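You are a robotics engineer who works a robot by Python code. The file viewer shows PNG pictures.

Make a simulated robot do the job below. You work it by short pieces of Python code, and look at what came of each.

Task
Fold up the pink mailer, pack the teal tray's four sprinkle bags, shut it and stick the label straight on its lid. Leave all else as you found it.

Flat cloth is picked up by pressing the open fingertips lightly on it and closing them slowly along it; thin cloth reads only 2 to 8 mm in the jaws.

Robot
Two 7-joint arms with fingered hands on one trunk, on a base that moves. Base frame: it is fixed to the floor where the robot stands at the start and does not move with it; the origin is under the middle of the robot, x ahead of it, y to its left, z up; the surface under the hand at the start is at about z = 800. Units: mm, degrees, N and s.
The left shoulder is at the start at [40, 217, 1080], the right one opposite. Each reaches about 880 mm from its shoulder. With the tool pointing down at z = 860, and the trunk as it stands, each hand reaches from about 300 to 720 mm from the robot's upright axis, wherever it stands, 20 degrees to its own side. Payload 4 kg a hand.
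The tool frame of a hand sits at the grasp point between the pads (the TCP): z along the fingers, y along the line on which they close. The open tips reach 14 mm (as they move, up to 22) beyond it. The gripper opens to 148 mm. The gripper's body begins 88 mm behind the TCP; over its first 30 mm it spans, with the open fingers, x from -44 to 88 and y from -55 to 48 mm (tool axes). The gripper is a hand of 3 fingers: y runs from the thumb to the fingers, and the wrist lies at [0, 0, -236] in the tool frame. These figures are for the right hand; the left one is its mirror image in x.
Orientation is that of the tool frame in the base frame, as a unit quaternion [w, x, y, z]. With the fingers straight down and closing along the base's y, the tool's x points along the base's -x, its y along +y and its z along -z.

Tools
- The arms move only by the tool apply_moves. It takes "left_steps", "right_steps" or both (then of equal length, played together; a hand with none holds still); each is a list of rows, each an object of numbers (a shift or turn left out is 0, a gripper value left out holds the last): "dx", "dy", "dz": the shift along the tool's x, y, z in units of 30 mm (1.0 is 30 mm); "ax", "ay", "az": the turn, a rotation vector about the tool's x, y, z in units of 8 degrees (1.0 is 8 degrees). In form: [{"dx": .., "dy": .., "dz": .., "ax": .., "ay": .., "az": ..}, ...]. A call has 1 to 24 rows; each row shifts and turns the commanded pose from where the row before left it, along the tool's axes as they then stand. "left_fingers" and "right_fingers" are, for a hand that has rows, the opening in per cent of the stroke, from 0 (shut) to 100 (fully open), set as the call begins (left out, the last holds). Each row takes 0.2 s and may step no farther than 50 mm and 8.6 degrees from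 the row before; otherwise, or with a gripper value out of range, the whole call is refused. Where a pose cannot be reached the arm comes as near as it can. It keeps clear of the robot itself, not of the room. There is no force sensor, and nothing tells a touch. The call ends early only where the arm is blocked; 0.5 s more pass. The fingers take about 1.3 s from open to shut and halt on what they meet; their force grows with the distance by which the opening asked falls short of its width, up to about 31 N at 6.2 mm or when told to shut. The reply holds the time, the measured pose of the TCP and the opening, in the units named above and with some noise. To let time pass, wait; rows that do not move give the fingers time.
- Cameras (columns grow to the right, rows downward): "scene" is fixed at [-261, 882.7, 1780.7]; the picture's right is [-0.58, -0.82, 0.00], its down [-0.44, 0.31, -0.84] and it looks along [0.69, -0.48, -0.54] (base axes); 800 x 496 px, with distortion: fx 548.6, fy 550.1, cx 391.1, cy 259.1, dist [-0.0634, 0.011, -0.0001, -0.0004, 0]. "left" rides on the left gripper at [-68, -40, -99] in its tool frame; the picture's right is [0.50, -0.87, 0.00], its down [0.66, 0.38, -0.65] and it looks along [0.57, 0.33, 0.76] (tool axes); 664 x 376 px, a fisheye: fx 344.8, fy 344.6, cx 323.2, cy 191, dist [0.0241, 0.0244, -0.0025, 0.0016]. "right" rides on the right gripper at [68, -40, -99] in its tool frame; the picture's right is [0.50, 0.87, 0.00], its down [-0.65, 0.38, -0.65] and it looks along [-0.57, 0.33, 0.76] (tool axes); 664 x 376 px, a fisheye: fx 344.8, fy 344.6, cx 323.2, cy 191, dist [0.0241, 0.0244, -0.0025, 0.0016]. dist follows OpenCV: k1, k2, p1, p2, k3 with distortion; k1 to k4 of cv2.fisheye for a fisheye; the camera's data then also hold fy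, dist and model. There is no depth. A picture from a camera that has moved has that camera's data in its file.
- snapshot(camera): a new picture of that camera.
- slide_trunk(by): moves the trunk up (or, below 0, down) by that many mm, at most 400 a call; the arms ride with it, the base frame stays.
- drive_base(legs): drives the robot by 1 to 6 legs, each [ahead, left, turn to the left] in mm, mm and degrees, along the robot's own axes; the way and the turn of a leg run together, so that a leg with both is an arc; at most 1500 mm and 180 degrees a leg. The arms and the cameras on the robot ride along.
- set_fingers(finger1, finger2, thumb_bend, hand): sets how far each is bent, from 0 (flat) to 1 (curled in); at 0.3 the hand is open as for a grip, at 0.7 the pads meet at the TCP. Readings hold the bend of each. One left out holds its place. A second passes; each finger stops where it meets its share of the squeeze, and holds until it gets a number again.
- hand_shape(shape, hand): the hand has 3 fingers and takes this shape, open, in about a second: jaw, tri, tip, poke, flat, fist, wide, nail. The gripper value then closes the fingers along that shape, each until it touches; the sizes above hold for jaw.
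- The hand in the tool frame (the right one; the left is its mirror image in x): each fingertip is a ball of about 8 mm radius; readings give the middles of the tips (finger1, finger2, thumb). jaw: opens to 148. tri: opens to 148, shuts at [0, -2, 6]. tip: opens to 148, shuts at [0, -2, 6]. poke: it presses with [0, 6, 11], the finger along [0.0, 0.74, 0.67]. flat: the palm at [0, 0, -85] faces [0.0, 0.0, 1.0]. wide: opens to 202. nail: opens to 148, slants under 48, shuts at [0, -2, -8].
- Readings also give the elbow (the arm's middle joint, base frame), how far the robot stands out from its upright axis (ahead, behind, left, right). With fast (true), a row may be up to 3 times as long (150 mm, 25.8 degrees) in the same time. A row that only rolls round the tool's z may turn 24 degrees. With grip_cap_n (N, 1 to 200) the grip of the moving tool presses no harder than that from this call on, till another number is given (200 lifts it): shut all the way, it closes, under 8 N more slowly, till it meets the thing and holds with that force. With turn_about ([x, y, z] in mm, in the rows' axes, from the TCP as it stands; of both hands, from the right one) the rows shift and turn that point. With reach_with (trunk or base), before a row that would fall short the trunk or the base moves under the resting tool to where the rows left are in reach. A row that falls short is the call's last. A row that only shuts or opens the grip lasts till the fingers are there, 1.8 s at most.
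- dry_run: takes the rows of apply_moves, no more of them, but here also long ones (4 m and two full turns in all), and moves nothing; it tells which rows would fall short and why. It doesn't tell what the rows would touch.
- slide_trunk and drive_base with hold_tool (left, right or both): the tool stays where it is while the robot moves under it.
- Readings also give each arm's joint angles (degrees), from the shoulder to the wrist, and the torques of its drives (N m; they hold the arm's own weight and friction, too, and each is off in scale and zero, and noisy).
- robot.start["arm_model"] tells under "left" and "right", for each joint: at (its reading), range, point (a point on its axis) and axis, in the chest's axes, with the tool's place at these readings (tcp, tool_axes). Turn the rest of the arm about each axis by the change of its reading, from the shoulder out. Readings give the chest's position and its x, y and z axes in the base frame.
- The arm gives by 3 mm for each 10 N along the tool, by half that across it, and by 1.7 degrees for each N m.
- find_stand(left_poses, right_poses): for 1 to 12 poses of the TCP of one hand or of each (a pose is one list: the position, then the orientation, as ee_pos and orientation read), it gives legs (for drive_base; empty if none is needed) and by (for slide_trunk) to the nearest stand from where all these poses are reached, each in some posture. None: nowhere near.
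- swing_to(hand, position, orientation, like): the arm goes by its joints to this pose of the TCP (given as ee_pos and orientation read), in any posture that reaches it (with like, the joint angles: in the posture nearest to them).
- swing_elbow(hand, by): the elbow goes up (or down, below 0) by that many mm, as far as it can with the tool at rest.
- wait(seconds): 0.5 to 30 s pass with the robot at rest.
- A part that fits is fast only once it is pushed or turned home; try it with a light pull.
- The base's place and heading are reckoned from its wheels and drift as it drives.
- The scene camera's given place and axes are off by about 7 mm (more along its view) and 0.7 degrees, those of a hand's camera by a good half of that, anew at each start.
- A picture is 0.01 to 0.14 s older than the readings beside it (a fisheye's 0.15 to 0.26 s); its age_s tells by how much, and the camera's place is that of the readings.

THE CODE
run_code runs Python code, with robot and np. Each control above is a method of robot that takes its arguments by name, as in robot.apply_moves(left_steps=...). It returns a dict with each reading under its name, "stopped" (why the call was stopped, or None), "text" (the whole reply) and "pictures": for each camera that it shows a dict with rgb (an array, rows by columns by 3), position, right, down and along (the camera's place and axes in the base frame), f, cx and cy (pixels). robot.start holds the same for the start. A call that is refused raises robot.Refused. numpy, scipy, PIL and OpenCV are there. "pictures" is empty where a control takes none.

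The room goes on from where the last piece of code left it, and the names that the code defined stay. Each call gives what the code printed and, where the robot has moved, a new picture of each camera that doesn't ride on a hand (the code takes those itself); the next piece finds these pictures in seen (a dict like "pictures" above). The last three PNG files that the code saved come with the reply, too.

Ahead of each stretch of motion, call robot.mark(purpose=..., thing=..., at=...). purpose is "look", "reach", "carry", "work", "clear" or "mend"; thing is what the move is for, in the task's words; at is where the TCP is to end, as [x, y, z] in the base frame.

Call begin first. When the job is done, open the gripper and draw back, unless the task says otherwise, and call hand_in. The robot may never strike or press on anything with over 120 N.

Request:
begin()

```text
The code runs in /workdir/runs/start0.
time_s: 0.0
left_ee_pos: [429.8, 461.8, 986.4]
left_orientation: [-0.001, 0.0, 1.0, -0.002]
left_opening: 148.1
left_shape: jaw
left_bend: [0.3, 0.3, 0.3]
left_fingertips: [[-70.0, 41.0, 5.7], [71.4, 41.1, 6.2], [0.1, -82.8, 5.6]]
left_joint angles: [-22.4, 127.9, 13.5, 96.6, -82.0, 88.8, -102.1]
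left_joint torques: [10.59, 11.11, 5.7, -3.07, -0.03, -0.08, 0.01]
left_elbow: [155.4, 499.8, 1283.7]
right_ee_pos: [448.0, 67.1, 1008.3]
right_orientation: [0.0, 0.001, 1.0, 0.0]
right_opening: 147.9
right_shape: jaw
right_bend: [0.3, 0.3, 0.3]
right_fingertips: [[71.0, 40.8, 6.1], [-70.8, 41.0, 5.2], [0.4, -82.2, 5.8]]
right_joint angles: [109.2, 2.9, -85.1, 84.7, 149.2, -119.8, 34.6]
right_joint torques: [20.98, 2.38, 5.81, -0.42, 0.1, 0.15, 0.04]
right_elbow: [383.6, -207.6, 1204.7]
trunk travel left (down, up): [-250.0, 256.0]
robot x, y, heading: [0.6, 1.7, 0.1]
stands out: [531.0, 276.0, 578.0, 277.0]
chest position: [4.0, 2.1, 1080.3]
chest axes: [[1.0, 0.0, -0.0041], [0.0, 1.0, -0.0021], [0.0041, 0.0021, 1.0]]
at 0 s; pictures: scene
```

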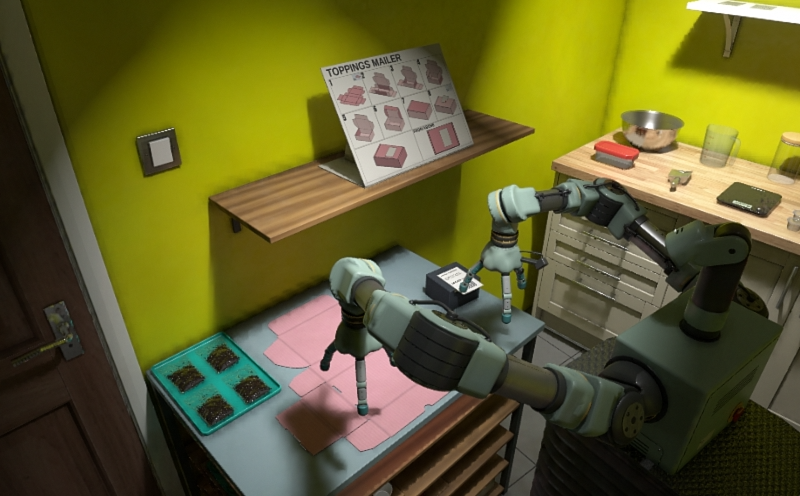

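```python
from PIL import Image
import cv2, json
print(robot.start.keys())
print(robot.start["arm_model"])
pics={}
for c in ["scene","left","right"]:
    r=robot.snapshot(camera=c)
    p=r["pictures"][c]
    pics[c]=p
    print(c,{k:v for k,v in p.items() if k!='rgb'})
Image.fromarray(pics['left']['rgb']).resize((1328,752),Image.LANCZOS).save('l.png')
Image.fromarray(pics['right']['rgb']).resize((1328,752),Image.LANCZOS).save('r.png')
Image.fromarray(pics['scene']['rgb']).crop((300,30,500,200)).resize((1200,1020),Image.LANCZOS).save('card.png')
```

```text
dict_keys(['stopped', 'text', 'time_s', 'left_ee_pos', 'left_orientation', 'left_opening', 'left_shape', 'left_bend', 'left_fingertips', 'left_joint angles', 'left_joint torques', 'left_elbow', 'right_ee_pos', 'right_orientation', 'right_opening', 'right_shape', 'right_bend', 'right_fingertips', 'right_joint angles', 'right_joint torques', 'right_elbow', 'trunk travel left (down, up)', 'robot x, y, heading', 'stands out', 'chest position', 'chest axes', 'pictures', 'arm_model'])
{'left': {'at': [-22.35, 127.93, 13.46, 96.55, -82.01, 88.78, -102.13], 'range': [[-66.0, 170.0], [-23.0, 147.0], [-147.0, 147.0], [2.0, 144.0], [-164.0, 164.0], [-164.0, 164.0], [-172.0, 172.0]], 'point': [[35.5, 144.2, 1.3], [35.5, 214.3, 1.4], [60.9, 300.6, 64.0], [149.2, 497.7, 204.1], [242.8, 500.1, 197.4], [419.8, 456.3, 148.2], [420.2, 456.5, 93.2]], 'axis': [[0.0, -1.0, -0.0021], [0.9264, 0.0008, -0.3765], [-0.2314, -0.7876, -0.5711], [-0.0731, 0.5995, -0.797], [-0.9374, 0.2316, 0.2602], [-0.1856, 0.845, 0.5016], [-0.0072, -0.0032, 1.0]], 'slides': [False, False, False, False, False, False, False], 'tcp': [421.5, 457.1, -87.4], 'tool_axes': [[-1.0, -0.0001, -0.0072], [-0.0001, 1.0, 0.0032], [0.0072, 0.0032, -1.0]]}, 'right': {'at': [109.15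, 2.89, -85.14, 84.73, 149.24, -119.84, 34.6], 'range': [[-66.0, 170.0], [-23.0, 147.0], [-147.0, 147.0], [2.0, 144.0], [-164.0, 164.0], [-164.0, 164.0], [-172.0, 172.0]], 'point': [[35.6, -148.7, 0.7], [35.6, -218.8, 0.5], [138.8, -224.4, 36.8], [380.2, -207.6, 124.5], [417.8, -124.2, 145.6], [437.7, 62.1, 169.9], [438.2, 62.3, 114.9]], 'axis': [[0.0, -1.0, -0.0021], [0.3319, 0.002, -0.9433], [0.9421, -0.0511, 0.3314], [-0.3348, -0.0865, 0.9383], [0.1057, 0.986, 0.1287], [0.7167, 0.4946, -0.4917], [0.0085, 0.0048, -1.0]], 'slides': [False, False, False, False, False, False, False], 'tcp': [439.7, 63.2, -65.8], 'tool_axes': [[-1.0, -0.0007, -0.0085], [-0.0007, 1.0, 0.0048], [0.0085, 0.0048, -1.0]]}}
scene {'position': array([-261. ,  882.7, 1780.7]), 'right': array([-0.5753, -0.818 ,  0.    ]), 'down': array([-0.4444,  0.3126, -0.8395]), 'along': array([ 0.6867, -0.483 , -0.5434]), 'f': 548.6, 'cx': 391.1, 'cy': 259.1, 'fy': 550.1, 'dist': array([-0.0634,  0.011 , -0.0001, -0.0004,  0.    ]), 'model': 'radial', 'age_s': 0.1}
left {'position': array([ 498.1,  423.6, 1085.8]), 'right': array([-0.4993, -0.8665,  0.0018]), 'down': array([-0.6552,  0.379 ,  0.6535]), 'along': array([-0.5669,  0.3251, -0.7569]), 'f': 344.8, 'cx': 323.2, 'cy': 191.0, 'fy': 344.6, 'dist': array([ 0.0241,  0.0244, -0.0025,  0.0016]), 'model': 'fisheye', 'age_s': 0.181}
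right {'position': array([ 380.1,   29.2, 1107.9]), 'right': array([-0.5004,  0.8658, -0.    ]), 'down': array([0.654 , 0.378 , 0.6553]), 'along': array([ 0.5674,  0.3279, -0.7554]), 'f': 344.8, 'cx': 323.2, 'cy': 191.0, 'fy': 344.6, 'dist': array([ 0.0241,  0.0244, -0.0025,  0.0016]), 'model': 'fisheye', 'age_s': 0.218}
at 0 s; pictures: l.png, r.png, card.png
```

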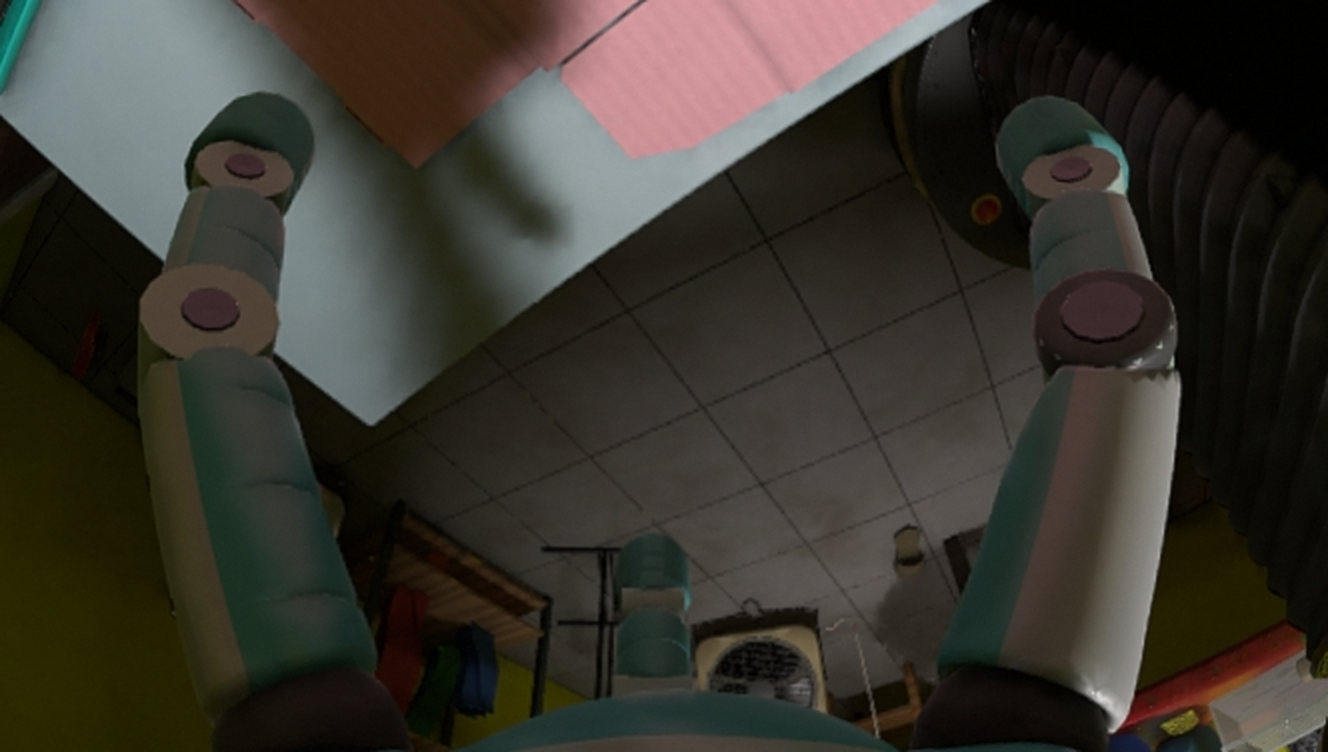

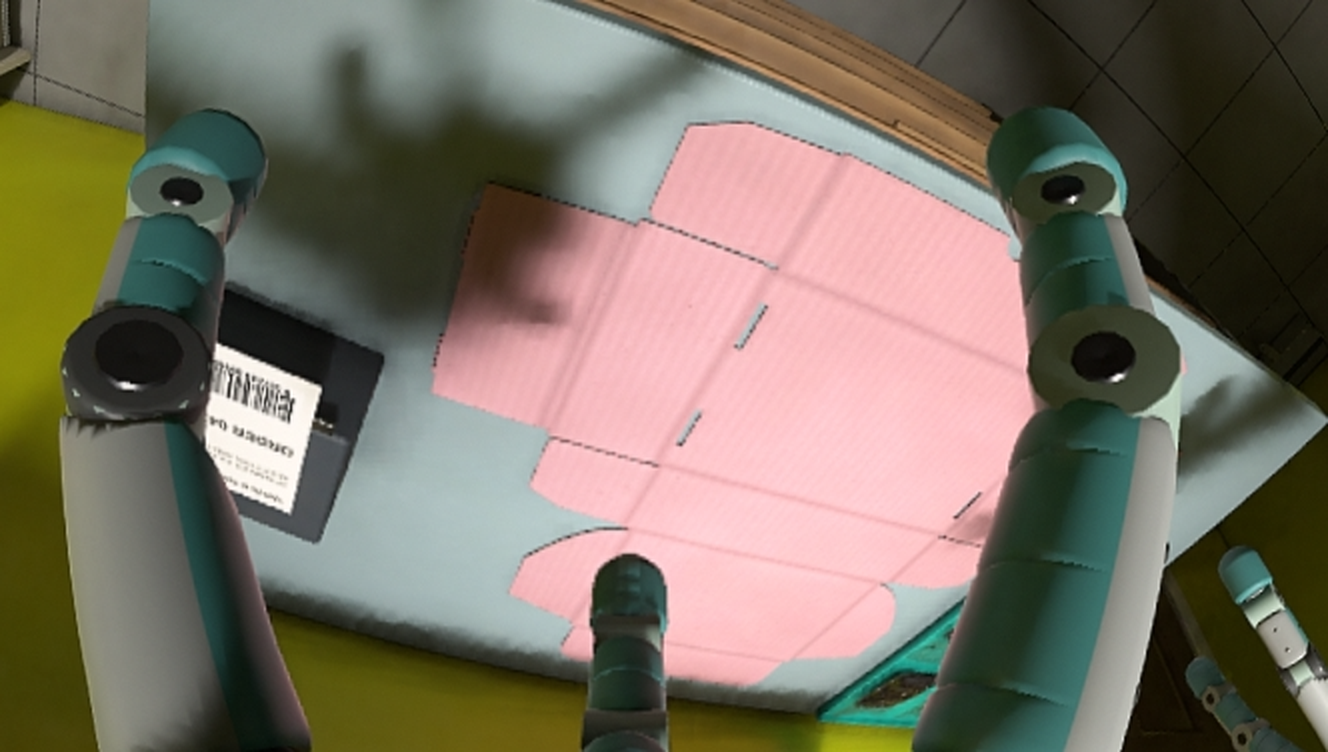

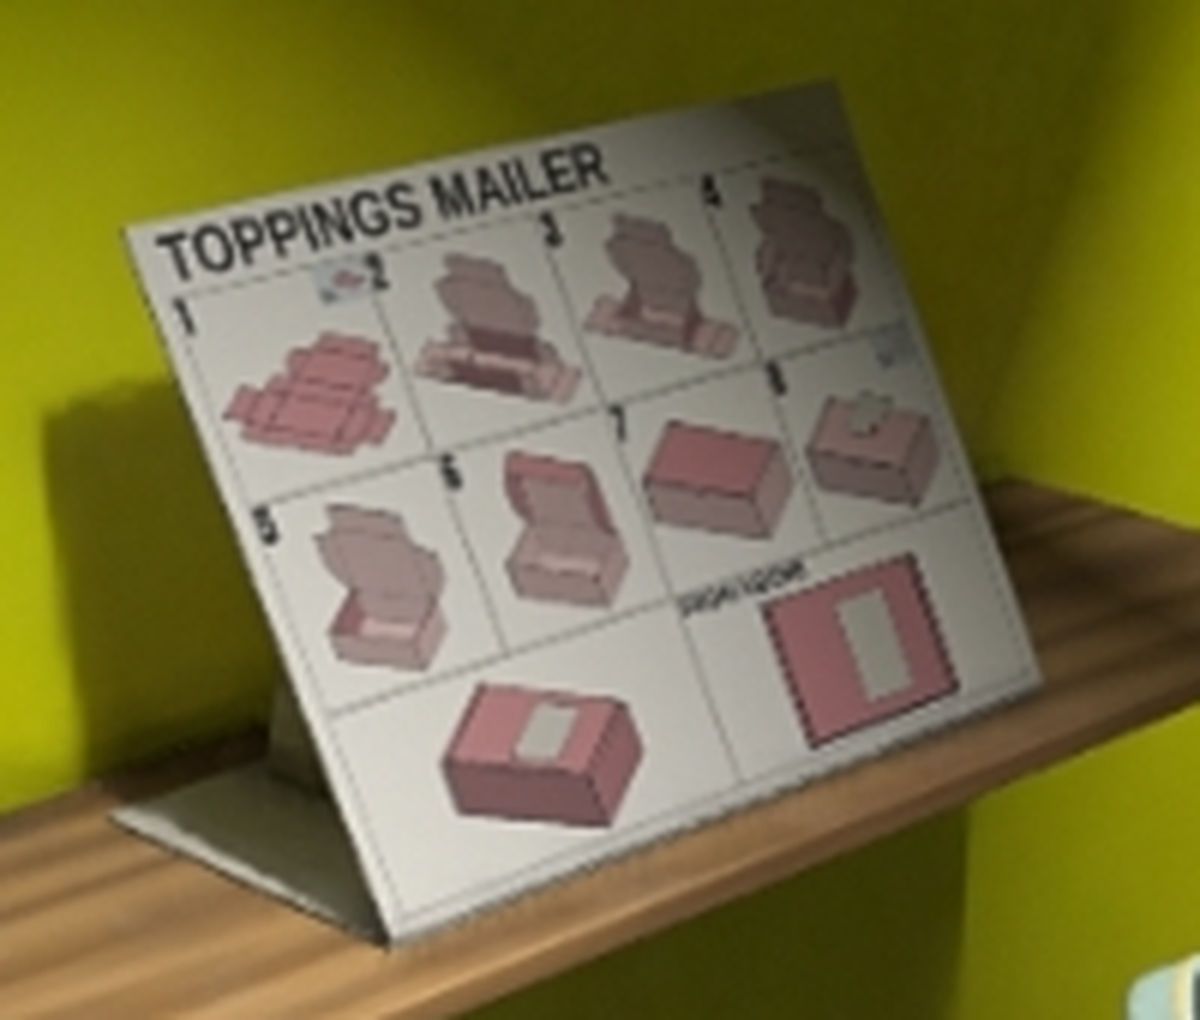

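```python
from scipy.spatial.transform import Rotation as Rot
from PIL import ImageDraw
def proj(p,P):
    P=np.asarray(P,float); sh=P.shape[:-1]; P=P.reshape(-1,3)-p['position']
    X=P@p['right'];Y=P@p['down'];Z=P@p['along']
    d=p['dist']
    if p['model']=='fisheye':
        r=np.hypot(X,Y)+1e-9; th=np.arctan2(r,Z)
        td=th*(1+d[0]*th**2+d[1]*th**4+d[2]*th**6+d[3]*th**8)
        u=p['f']*td*X/r+p['cx']; v=p['fy']*td*Y/r+p['cy']
    else:
        x=X/Z;y=Y/Z;r2=x*x+y*y
        k=1+d[0]*r2+d[1]*r2**2+d[4]*r2**3
        u=p['f']*(x*k+2*d[2]*x*y+d[3]*(r2+2*x*x))+p['cx']
        v=p['fy']*(y*k+d[2]*(r2+2*y*y)+2*d[3]*x*y)+p['cy']
    return np.stack([u,v],-1).reshape(sh+(2,))
def ray(p,u,v):
    K=np.array([[p['f'],0,p['cx']],[0,p['fy'],p['cy']],[0,0,1.]])
    d=p['dist']
    if p['model']=='fisheye':
        x=(u-p['cx'])/p['f'];y=(v-p['cy'])/p['fy'];td=np.hypot(x,y)+1e-12;th=td
        for i in range(20):
            f=th*(1+d[0]*th**2+d[1]*th**4+d[2]*th**6+d[3]*th**8)-td
            th-=f/(1+3*d[0]*th**2+5*d[1]*th**4+7*d[2]*th**6+9*d[3]*th**8)
        c=np.array([np.sin(th)*x/td,np.sin(th)*y/td,np.cos(th)])
    else:
        q=cv2.undistortPoints(np.array([[[u,v]]],float),K,d)[0,0]; c=np.array([q[0],q[1],1.])
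    w=c[0]*p['right']+c[1]*p['down']+c[2]*p['along']
    return w/np.linalg.norm(w)
def hit(p,u,v,z=800.):
    w=ray(p,u,v); t=(z-p['position'][2])/w[2]
    return p['position']+t*w
def tri(*obs):
    A=np.zeros((3,3));b=np.zeros(3)
    for p,u,v in obs:
        w=ray(p,u,v);M=np.eye(3)-np.outer(w,w);A+=M;b+=M@p['position']
    X=np.linalg.solve(A,b)
    return X,[float(np.linalg.norm(np.cross(X-p['position'],ray(p,u,v)))) for p,u,v in obs]
def snap(c,n=1):
    ps=[robot.snapshot(camera=c)["pictures"][c] for i in range(n)]
    p=dict(ps[-1])
    p['rgb']=np.mean([q['rgb'].astype(float) for q in ps],0).round().astype(np.uint8)
    for k in ['position','right','down','along']:
        p[k]=np.mean([np.array(q[k]) for q in ps],0)
    return p
def ortho(p,x0,x1,y0,y1,z=800.,s=1.5,grid=50,name=None,gain=1.0):
    # up = +x, left = +y
    xs=np.arange(x1,x0,-1/s); ys=np.arange(y1,y0,-1/s)
    Y,X=np.meshgrid(ys,xs); P=np.stack([X,Y,np.full_like(X,z)],-1)
    uv=proj(p,P).astype(np.float32)
    im=cv2.remap(p['rgb'],uv[...,0],uv[...,1],cv2.INTER_CUBIC)
    if gain!=1: im=np.clip(255*(im/255.)**(1/gain),0,255).astype(np.uint8)
    I=Image.fromarray(im);D=ImageDraw.Draw(I,'RGBA')
    if grid:
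        for x in range(int(np.ceil(x0/grid)*grid),int(x1)+1,grid):
            D.line([(0,(x1-x)*s),(I.width,(x1-x)*s)],fill=(0,0,255,50));D.text((2,(x1-x)*s),str(x),fill=(255,255,0))
        for y in range(int(np.ceil(y0/grid)*grid),int(y1)+1,grid):
            D.line([((y1-y)*s,0),((y1-y)*s,I.height)],fill=(0,0,255,50));D.text(((y1-y)*s+2,2),str(y),fill=(255,255,0))
    if name: I.save(name)
    return I
def crop(p,box,s,name,gain=1.0,grid=0):
    im=p['rgb']
    if gain!=1: im=np.clip(255*(im/255.)**(1/gain),0,255).astype(np.uint8)
    I=Image.fromarray(im).crop(box); I=I.resize((int(I.width*s),int(I.height*s)),Image.BICUBIC)
    if grid:
        D=ImageDraw.Draw(I,'RGBA')
        for u in range(int(np.ceil(box[0]/grid)*grid),box[2],grid):
            D.line([((u-box[0]+.5)*s,0),((u-box[0]+.5)*s,I.height)],fill=(0,0,255,60));D.text(((u-box[0]+.5)*s+2,2),str(u),fill=(255,255,0))
        for v in range(int(np.ceil(box[1]/grid)*grid),box[3],grid):
            D.line([(0,(v-box[1]+.5)*s),(I.width,(v-box[1]+.5)*s)],fill=(0,0,255,60));D.text((2,(v-box[1]+.5)*s),str(v),fill=(255,255,0))
    if name: I.save(name)
    return I
S0=snap('scene',8);L0=snap('left',4);R0=snap('right',4)
ortho(S0,250,950,-150,750,name='os.png',s=1.4,gain=1.3)
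ortho(R0,250,950,-150,750,name='or.png',s=1.4)
crop(S0,(120,220,560,496),3,'sc.png',gain=1.3,grid=20)
```

```text
at 0 s; pictures: os.png, or.png, sc.png
```

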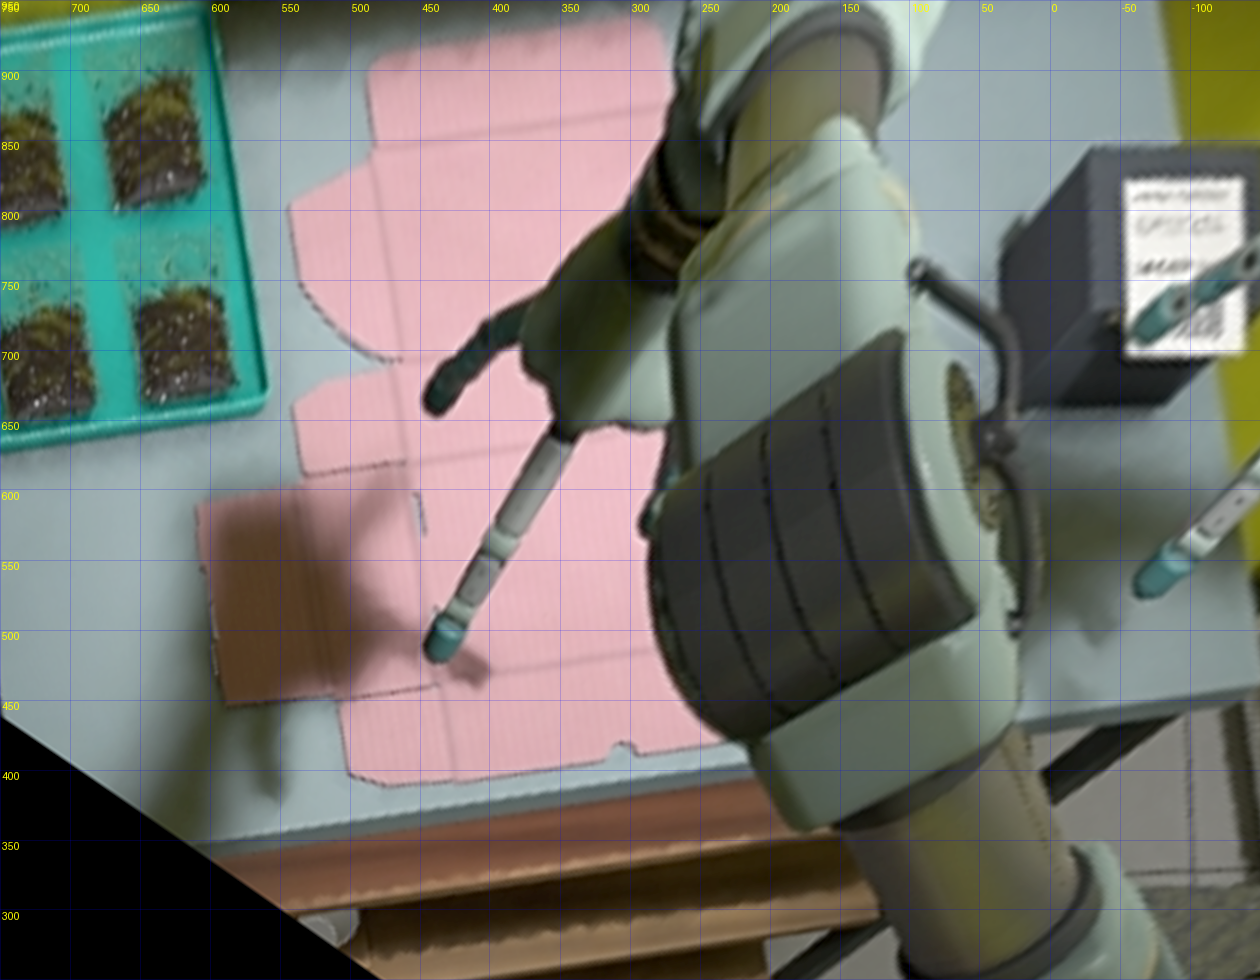

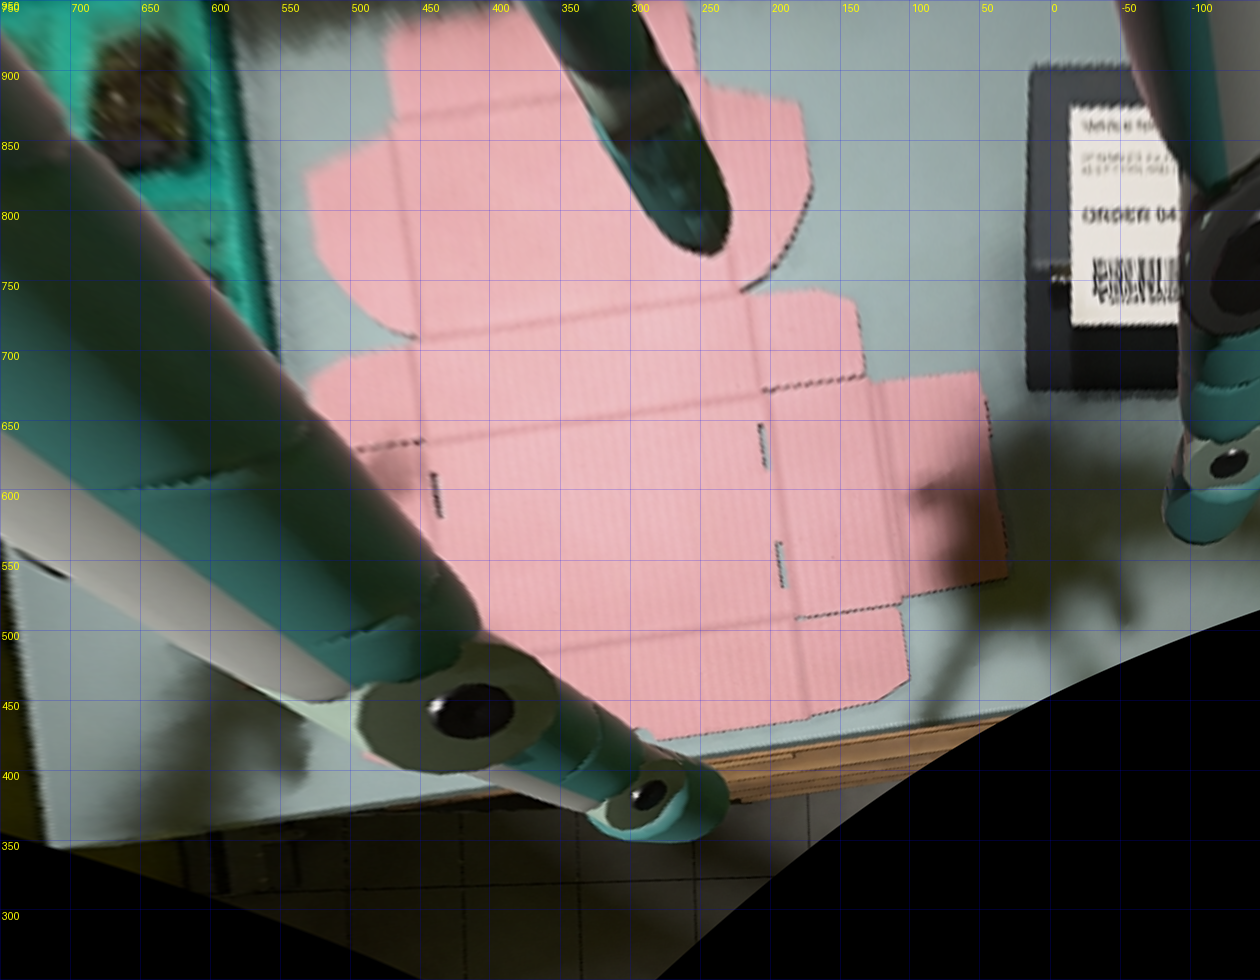

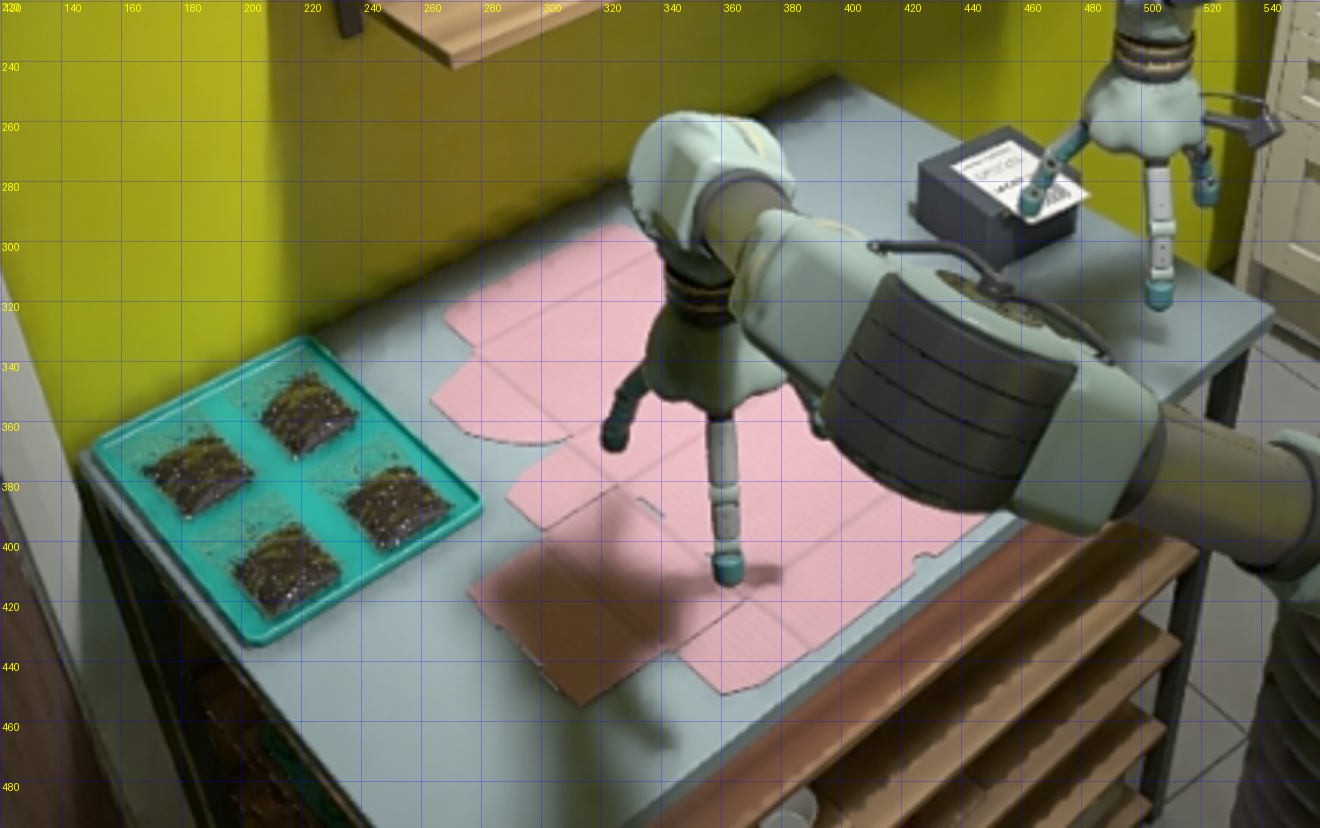

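```python
S0=snap('scene',24)
src=np.array([[300+122/6,30+224/6],[300+836/6,30+78/6],[300+1042/6,30+682/6],[300+392/6,30+945/6]],np.float32)-0.42
dst=np.array([[0,0],[1500,0],[1500,1200],[0,1200]],np.float32)
H=cv2.getPerspectiveTransform(src,dst)
im=cv2.warpPerspective(S0['rgb'],H,(1500,1200),flags=cv2.INTER_LANCZOS4).astype(np.float32)
bl=cv2.GaussianBlur(im,(0,0),8)
im=np.clip((im+1.0*(im-bl))*1.35,0,255).astype(np.uint8)
Image.fromarray(im).save('card.png')
crop(S0,(410,250,500,320),12,'disp.png',gain=1.5,grid=10)
crop(R0,(80,120,220,290),7,'dispr.png',gain=1.8,grid=10)
```

```text
at 0 s; pictures: card.png, disp.png, dispr.png
```

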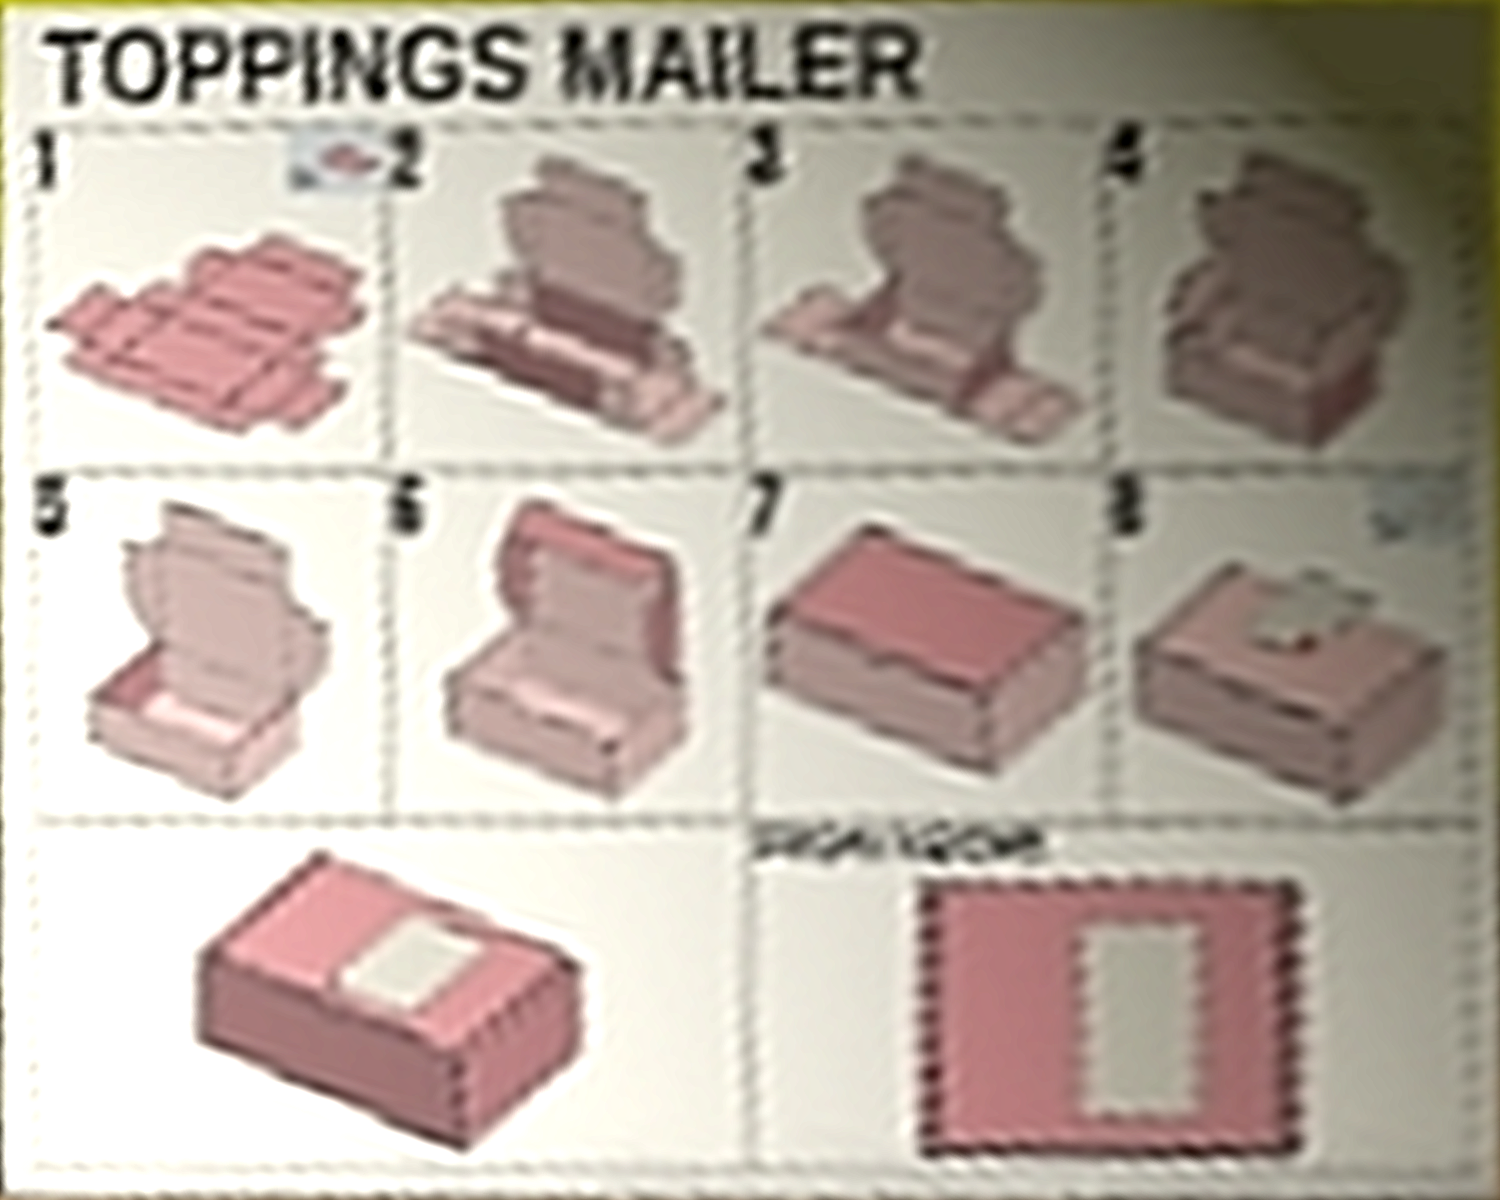

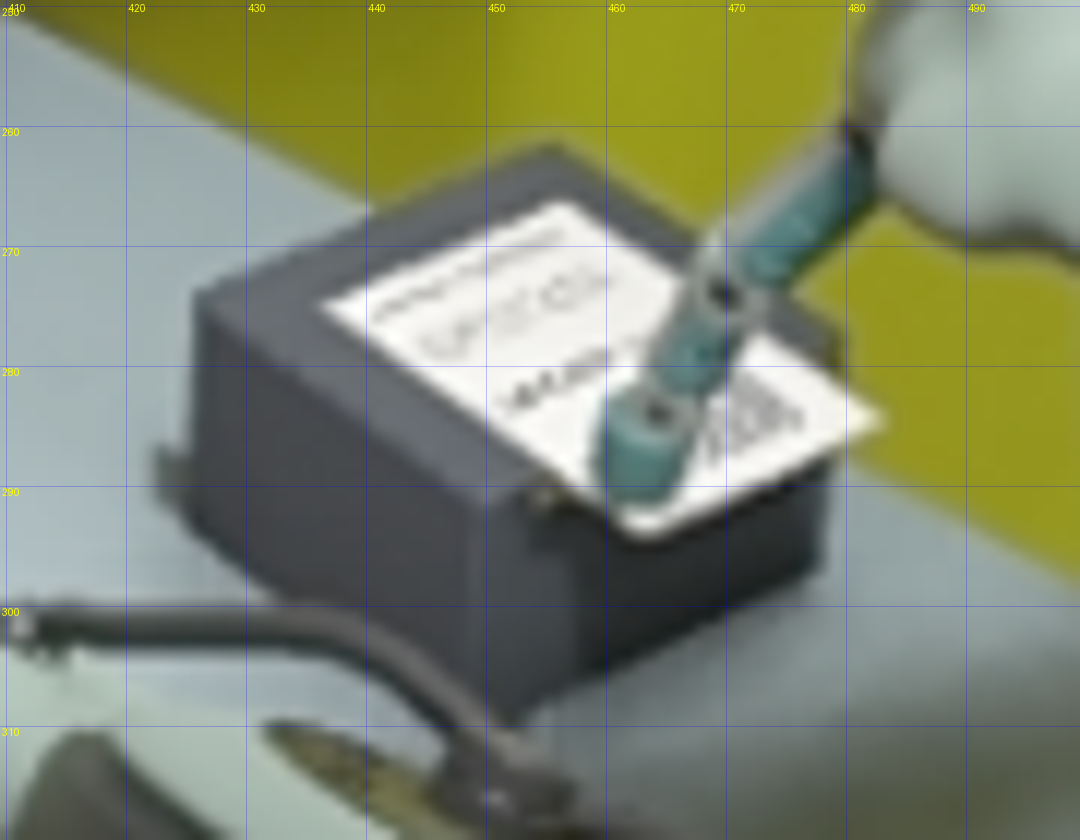

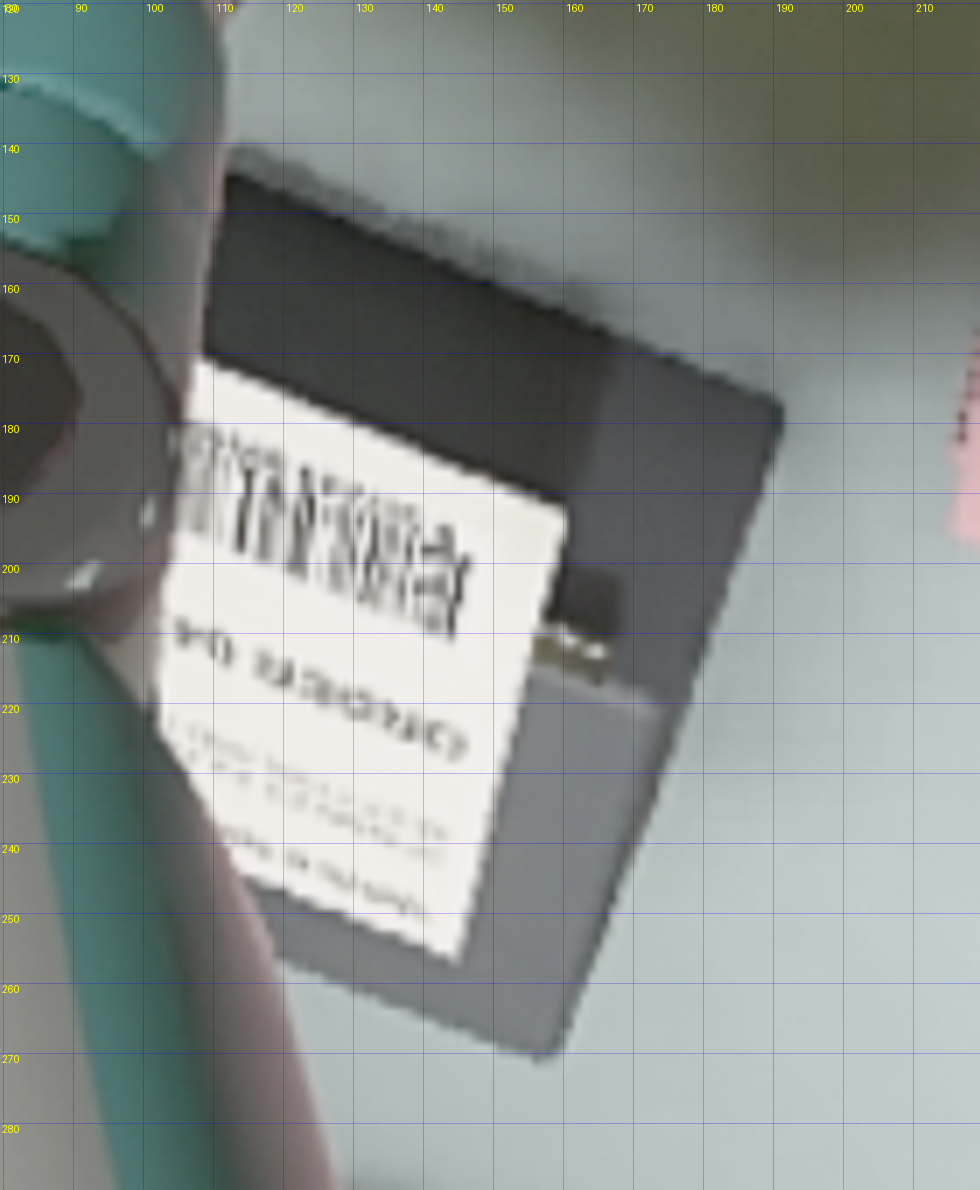

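```python
ortho(L0,330,560,250,750,name='ol.png',s=2.6,gain=1.3,grid=20)
ortho(R0,400,760,10,330,name='or.png',s=3.5,gain=0.6,grid=20)
crop(S0,(250,330,460,470),7,'sc.png',gain=0.9,grid=10)
```

```text
at 0 s; pictures: ol.png, or.png, sc.png
```

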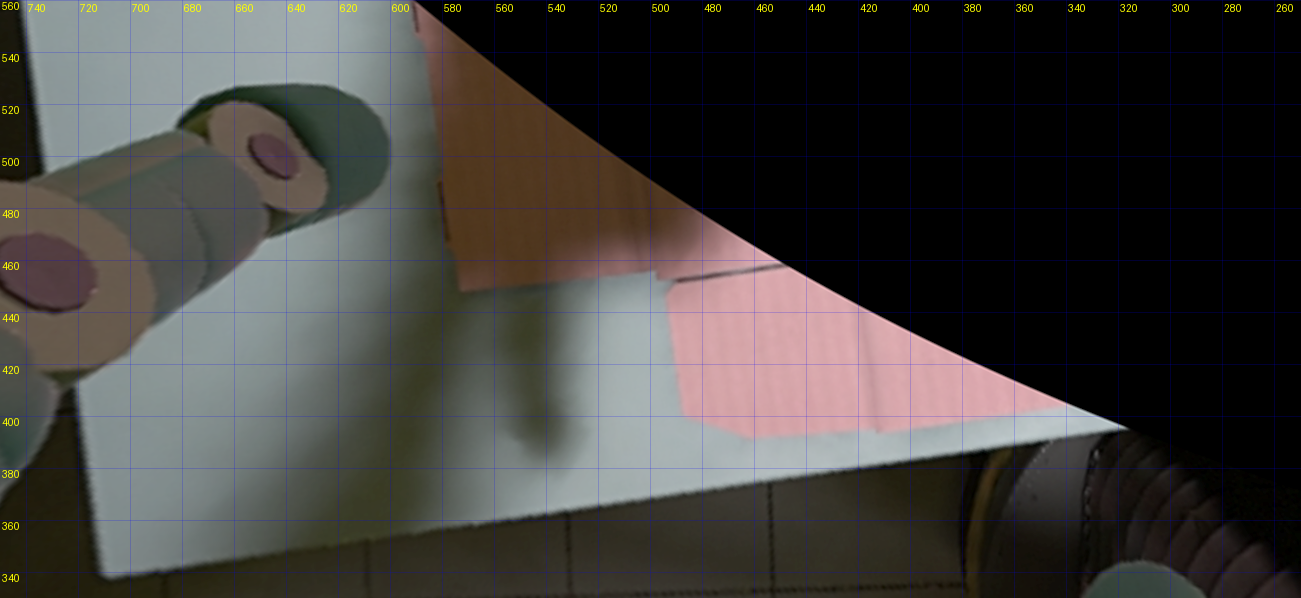

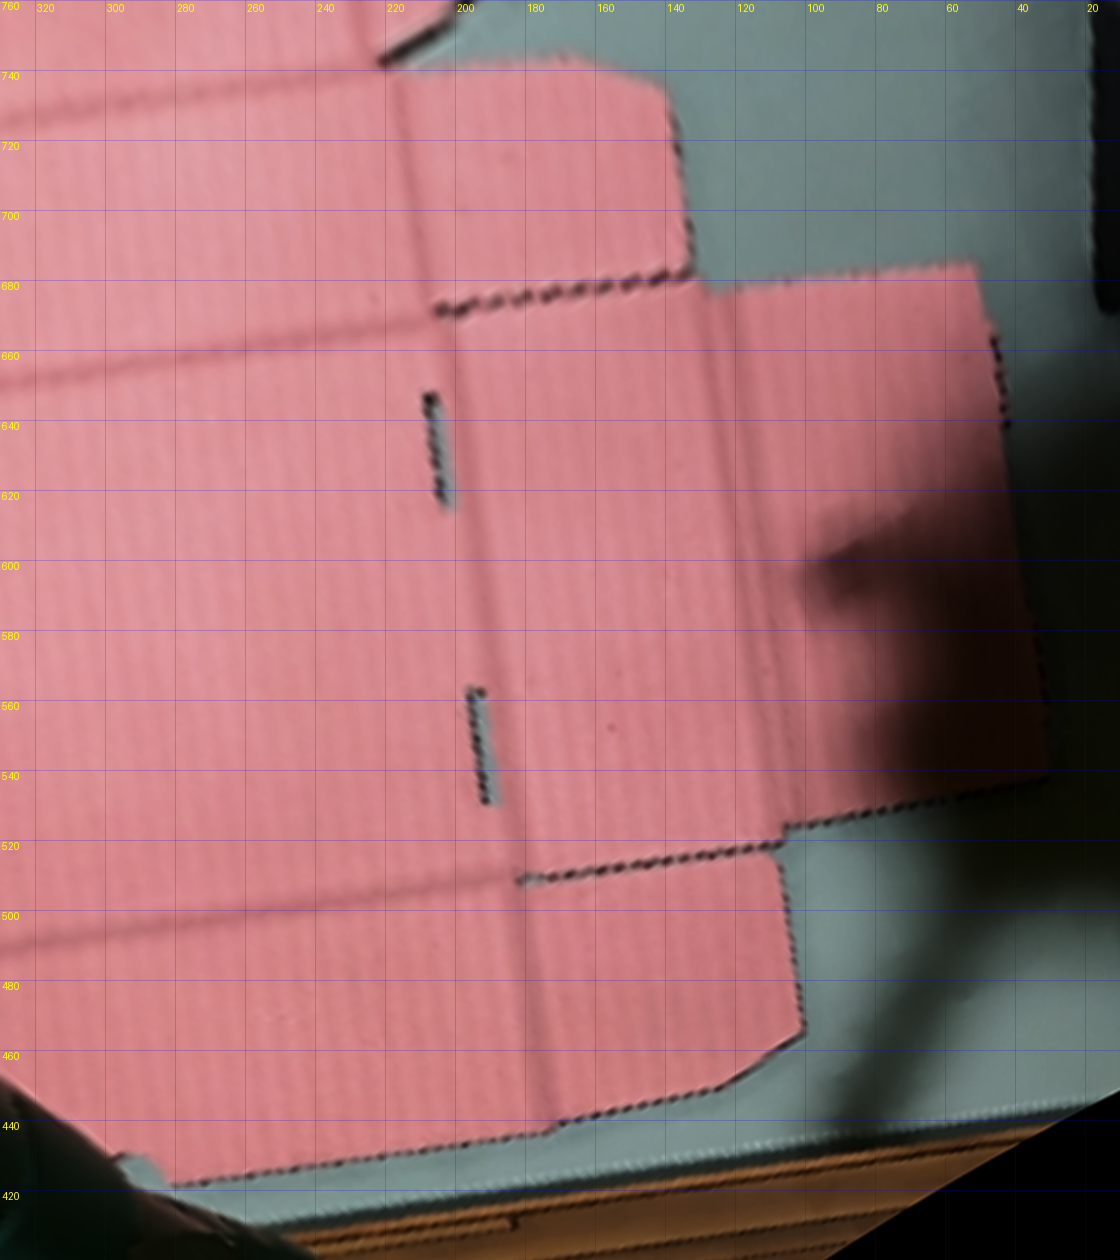

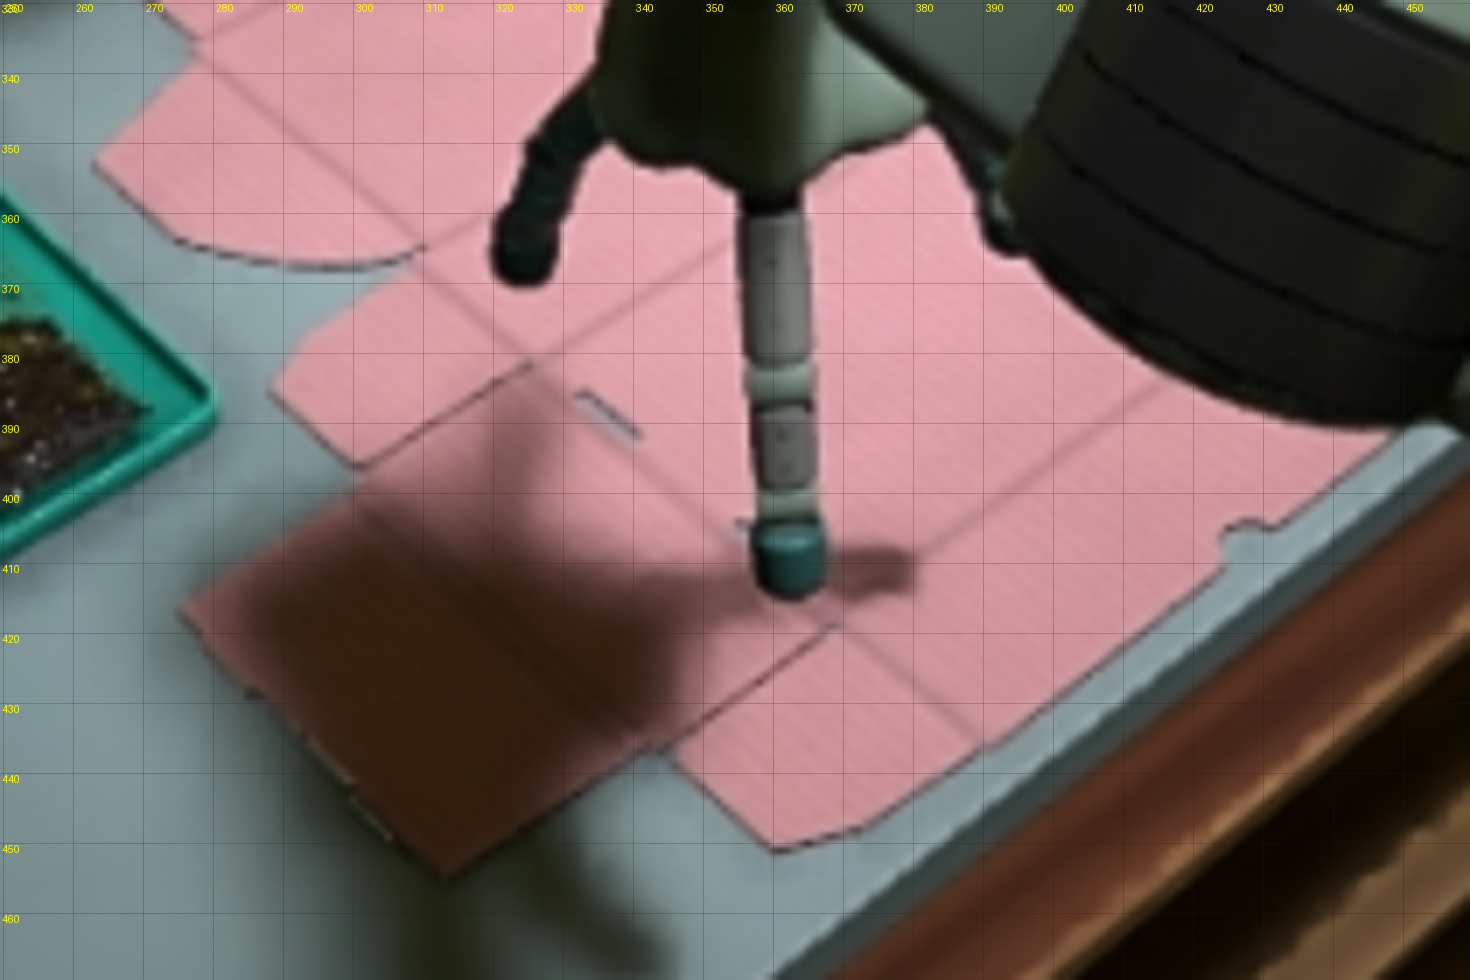

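```python
np.set_printoptions(precision=1,suppress=True)
A=hit(S0,398,244);B=hit(S0,146,371);C=hit(S0,544,323)
print('table corners',A,B,C)
ang=np.radians(7.8);U=np.array([np.cos(ang),np.sin(ang),0]);V=np.array([-np.sin(ang),np.cos(ang),0])
for P in (A,B,C): print(P@U,P@V)
def hitplane(p,u,v,n,d):
    w=ray(p,u,v);t=(d-p['position']@n)/(w@n);return p['position']+t*w
for wall in (A@U+5,A@U+30):
    Q=hitplane(S0,209,199,U,wall);print('shelf back',Q,Q@U,Q@V)
    for uv in [(270,238),(534,129)]:
        F=hit(S0,*uv,z=Q[2]);print('front',F,F@U,F@V)
print('label',tri((S0,436,275),(R0,145.5,257)),tri((S0,463,294),(R0,160.5,192.5)))
print('disp',tri((S0,425.5,274),(R0,158.5,271)),tri((S0,450,310),(R0,191.5,178)))
for uv in [(153,367),(221,332),(280,388),(204,434)]:
    P=hit(S0,*uv,z=812);print('tray',P,P@U,P@V)
for uv in [(187,378),(222,358),(215,411),(251,389)]:
    P=hit(S0,*uv,z=815);print('bag',P,P@U,P@V)
crop(S0,(135,320,295,445),9,'tray.png',gain=1.4,grid=0)
crop(R0,(280,260,360,376),9,'thumb.png',gain=1.8)
crop(R0,(470,40,600,230),6,'fing.png',gain=1.8)
```

```text
table corners [1042.6  -63.2  800. ] [909.9 817.6 800. ] [ 462.7 -150.5  800. ]
1024.342031586505 -204.07055209503824
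1012.4385714762053 686.506176244809
438.0391736534509 -211.9122615265968
shelf back [ 962.1  561.2 1186.3] 1029.3420315865048 425.47860223222983
front [ 705.7  517.6 1186.3] 769.3840075367548 417.02618622967725
front [ 850.  -454.8 1186.3] 780.3810131119548 -565.8993040029034
shelf back [ 988.3  554.4 1173.5] 1054.3420315865048 415.10998246952573
front [ 726.4  509.8 1173.5] 788.8204618863671 406.47667033015205
front [ 873.7 -483.4 1173.5] 800.0528221606913 -597.4851039557029
label (array([764.6,  -1.7, 860.4]), [6.880208562743499, 6.880208562743581]) (array([650.3,  -6.5, 854.7]), [4.8135051454886915, 4.813505145488625])
disp (array([788.1,  19.4, 859. ]), [6.7626395345751655, 6.7626395345753805]) (array([675.7,  15.8, 790.1]), [4.382276118275234, 4.382276118275151])
tray [900.  799.7 812. ] 1000.2267340691324 670.146804634148
tray [931.7 607.9 812. ] 1005.5677236542978 475.85886540151154
tray [652.6 565.6 812. ] 723.3061116994688 471.75318301074117
tray [622.4 764.2 812. ] 720.3732850996269 672.6679755158643
bag [809.7 740.7 815. ] 902.7193082760876 623.9610430857321
bag [828.7 643.5 815. ] 908.4043450008423 525.0820994657009
bag [669.3 721.  815. ] 760.9478161662781 623.4692589430895
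bag [686.3 625.1 815. ] 764.7671693046038 526.2248081185207
at 0 s; pictures: tray.png, thumb.png, fing.png
```

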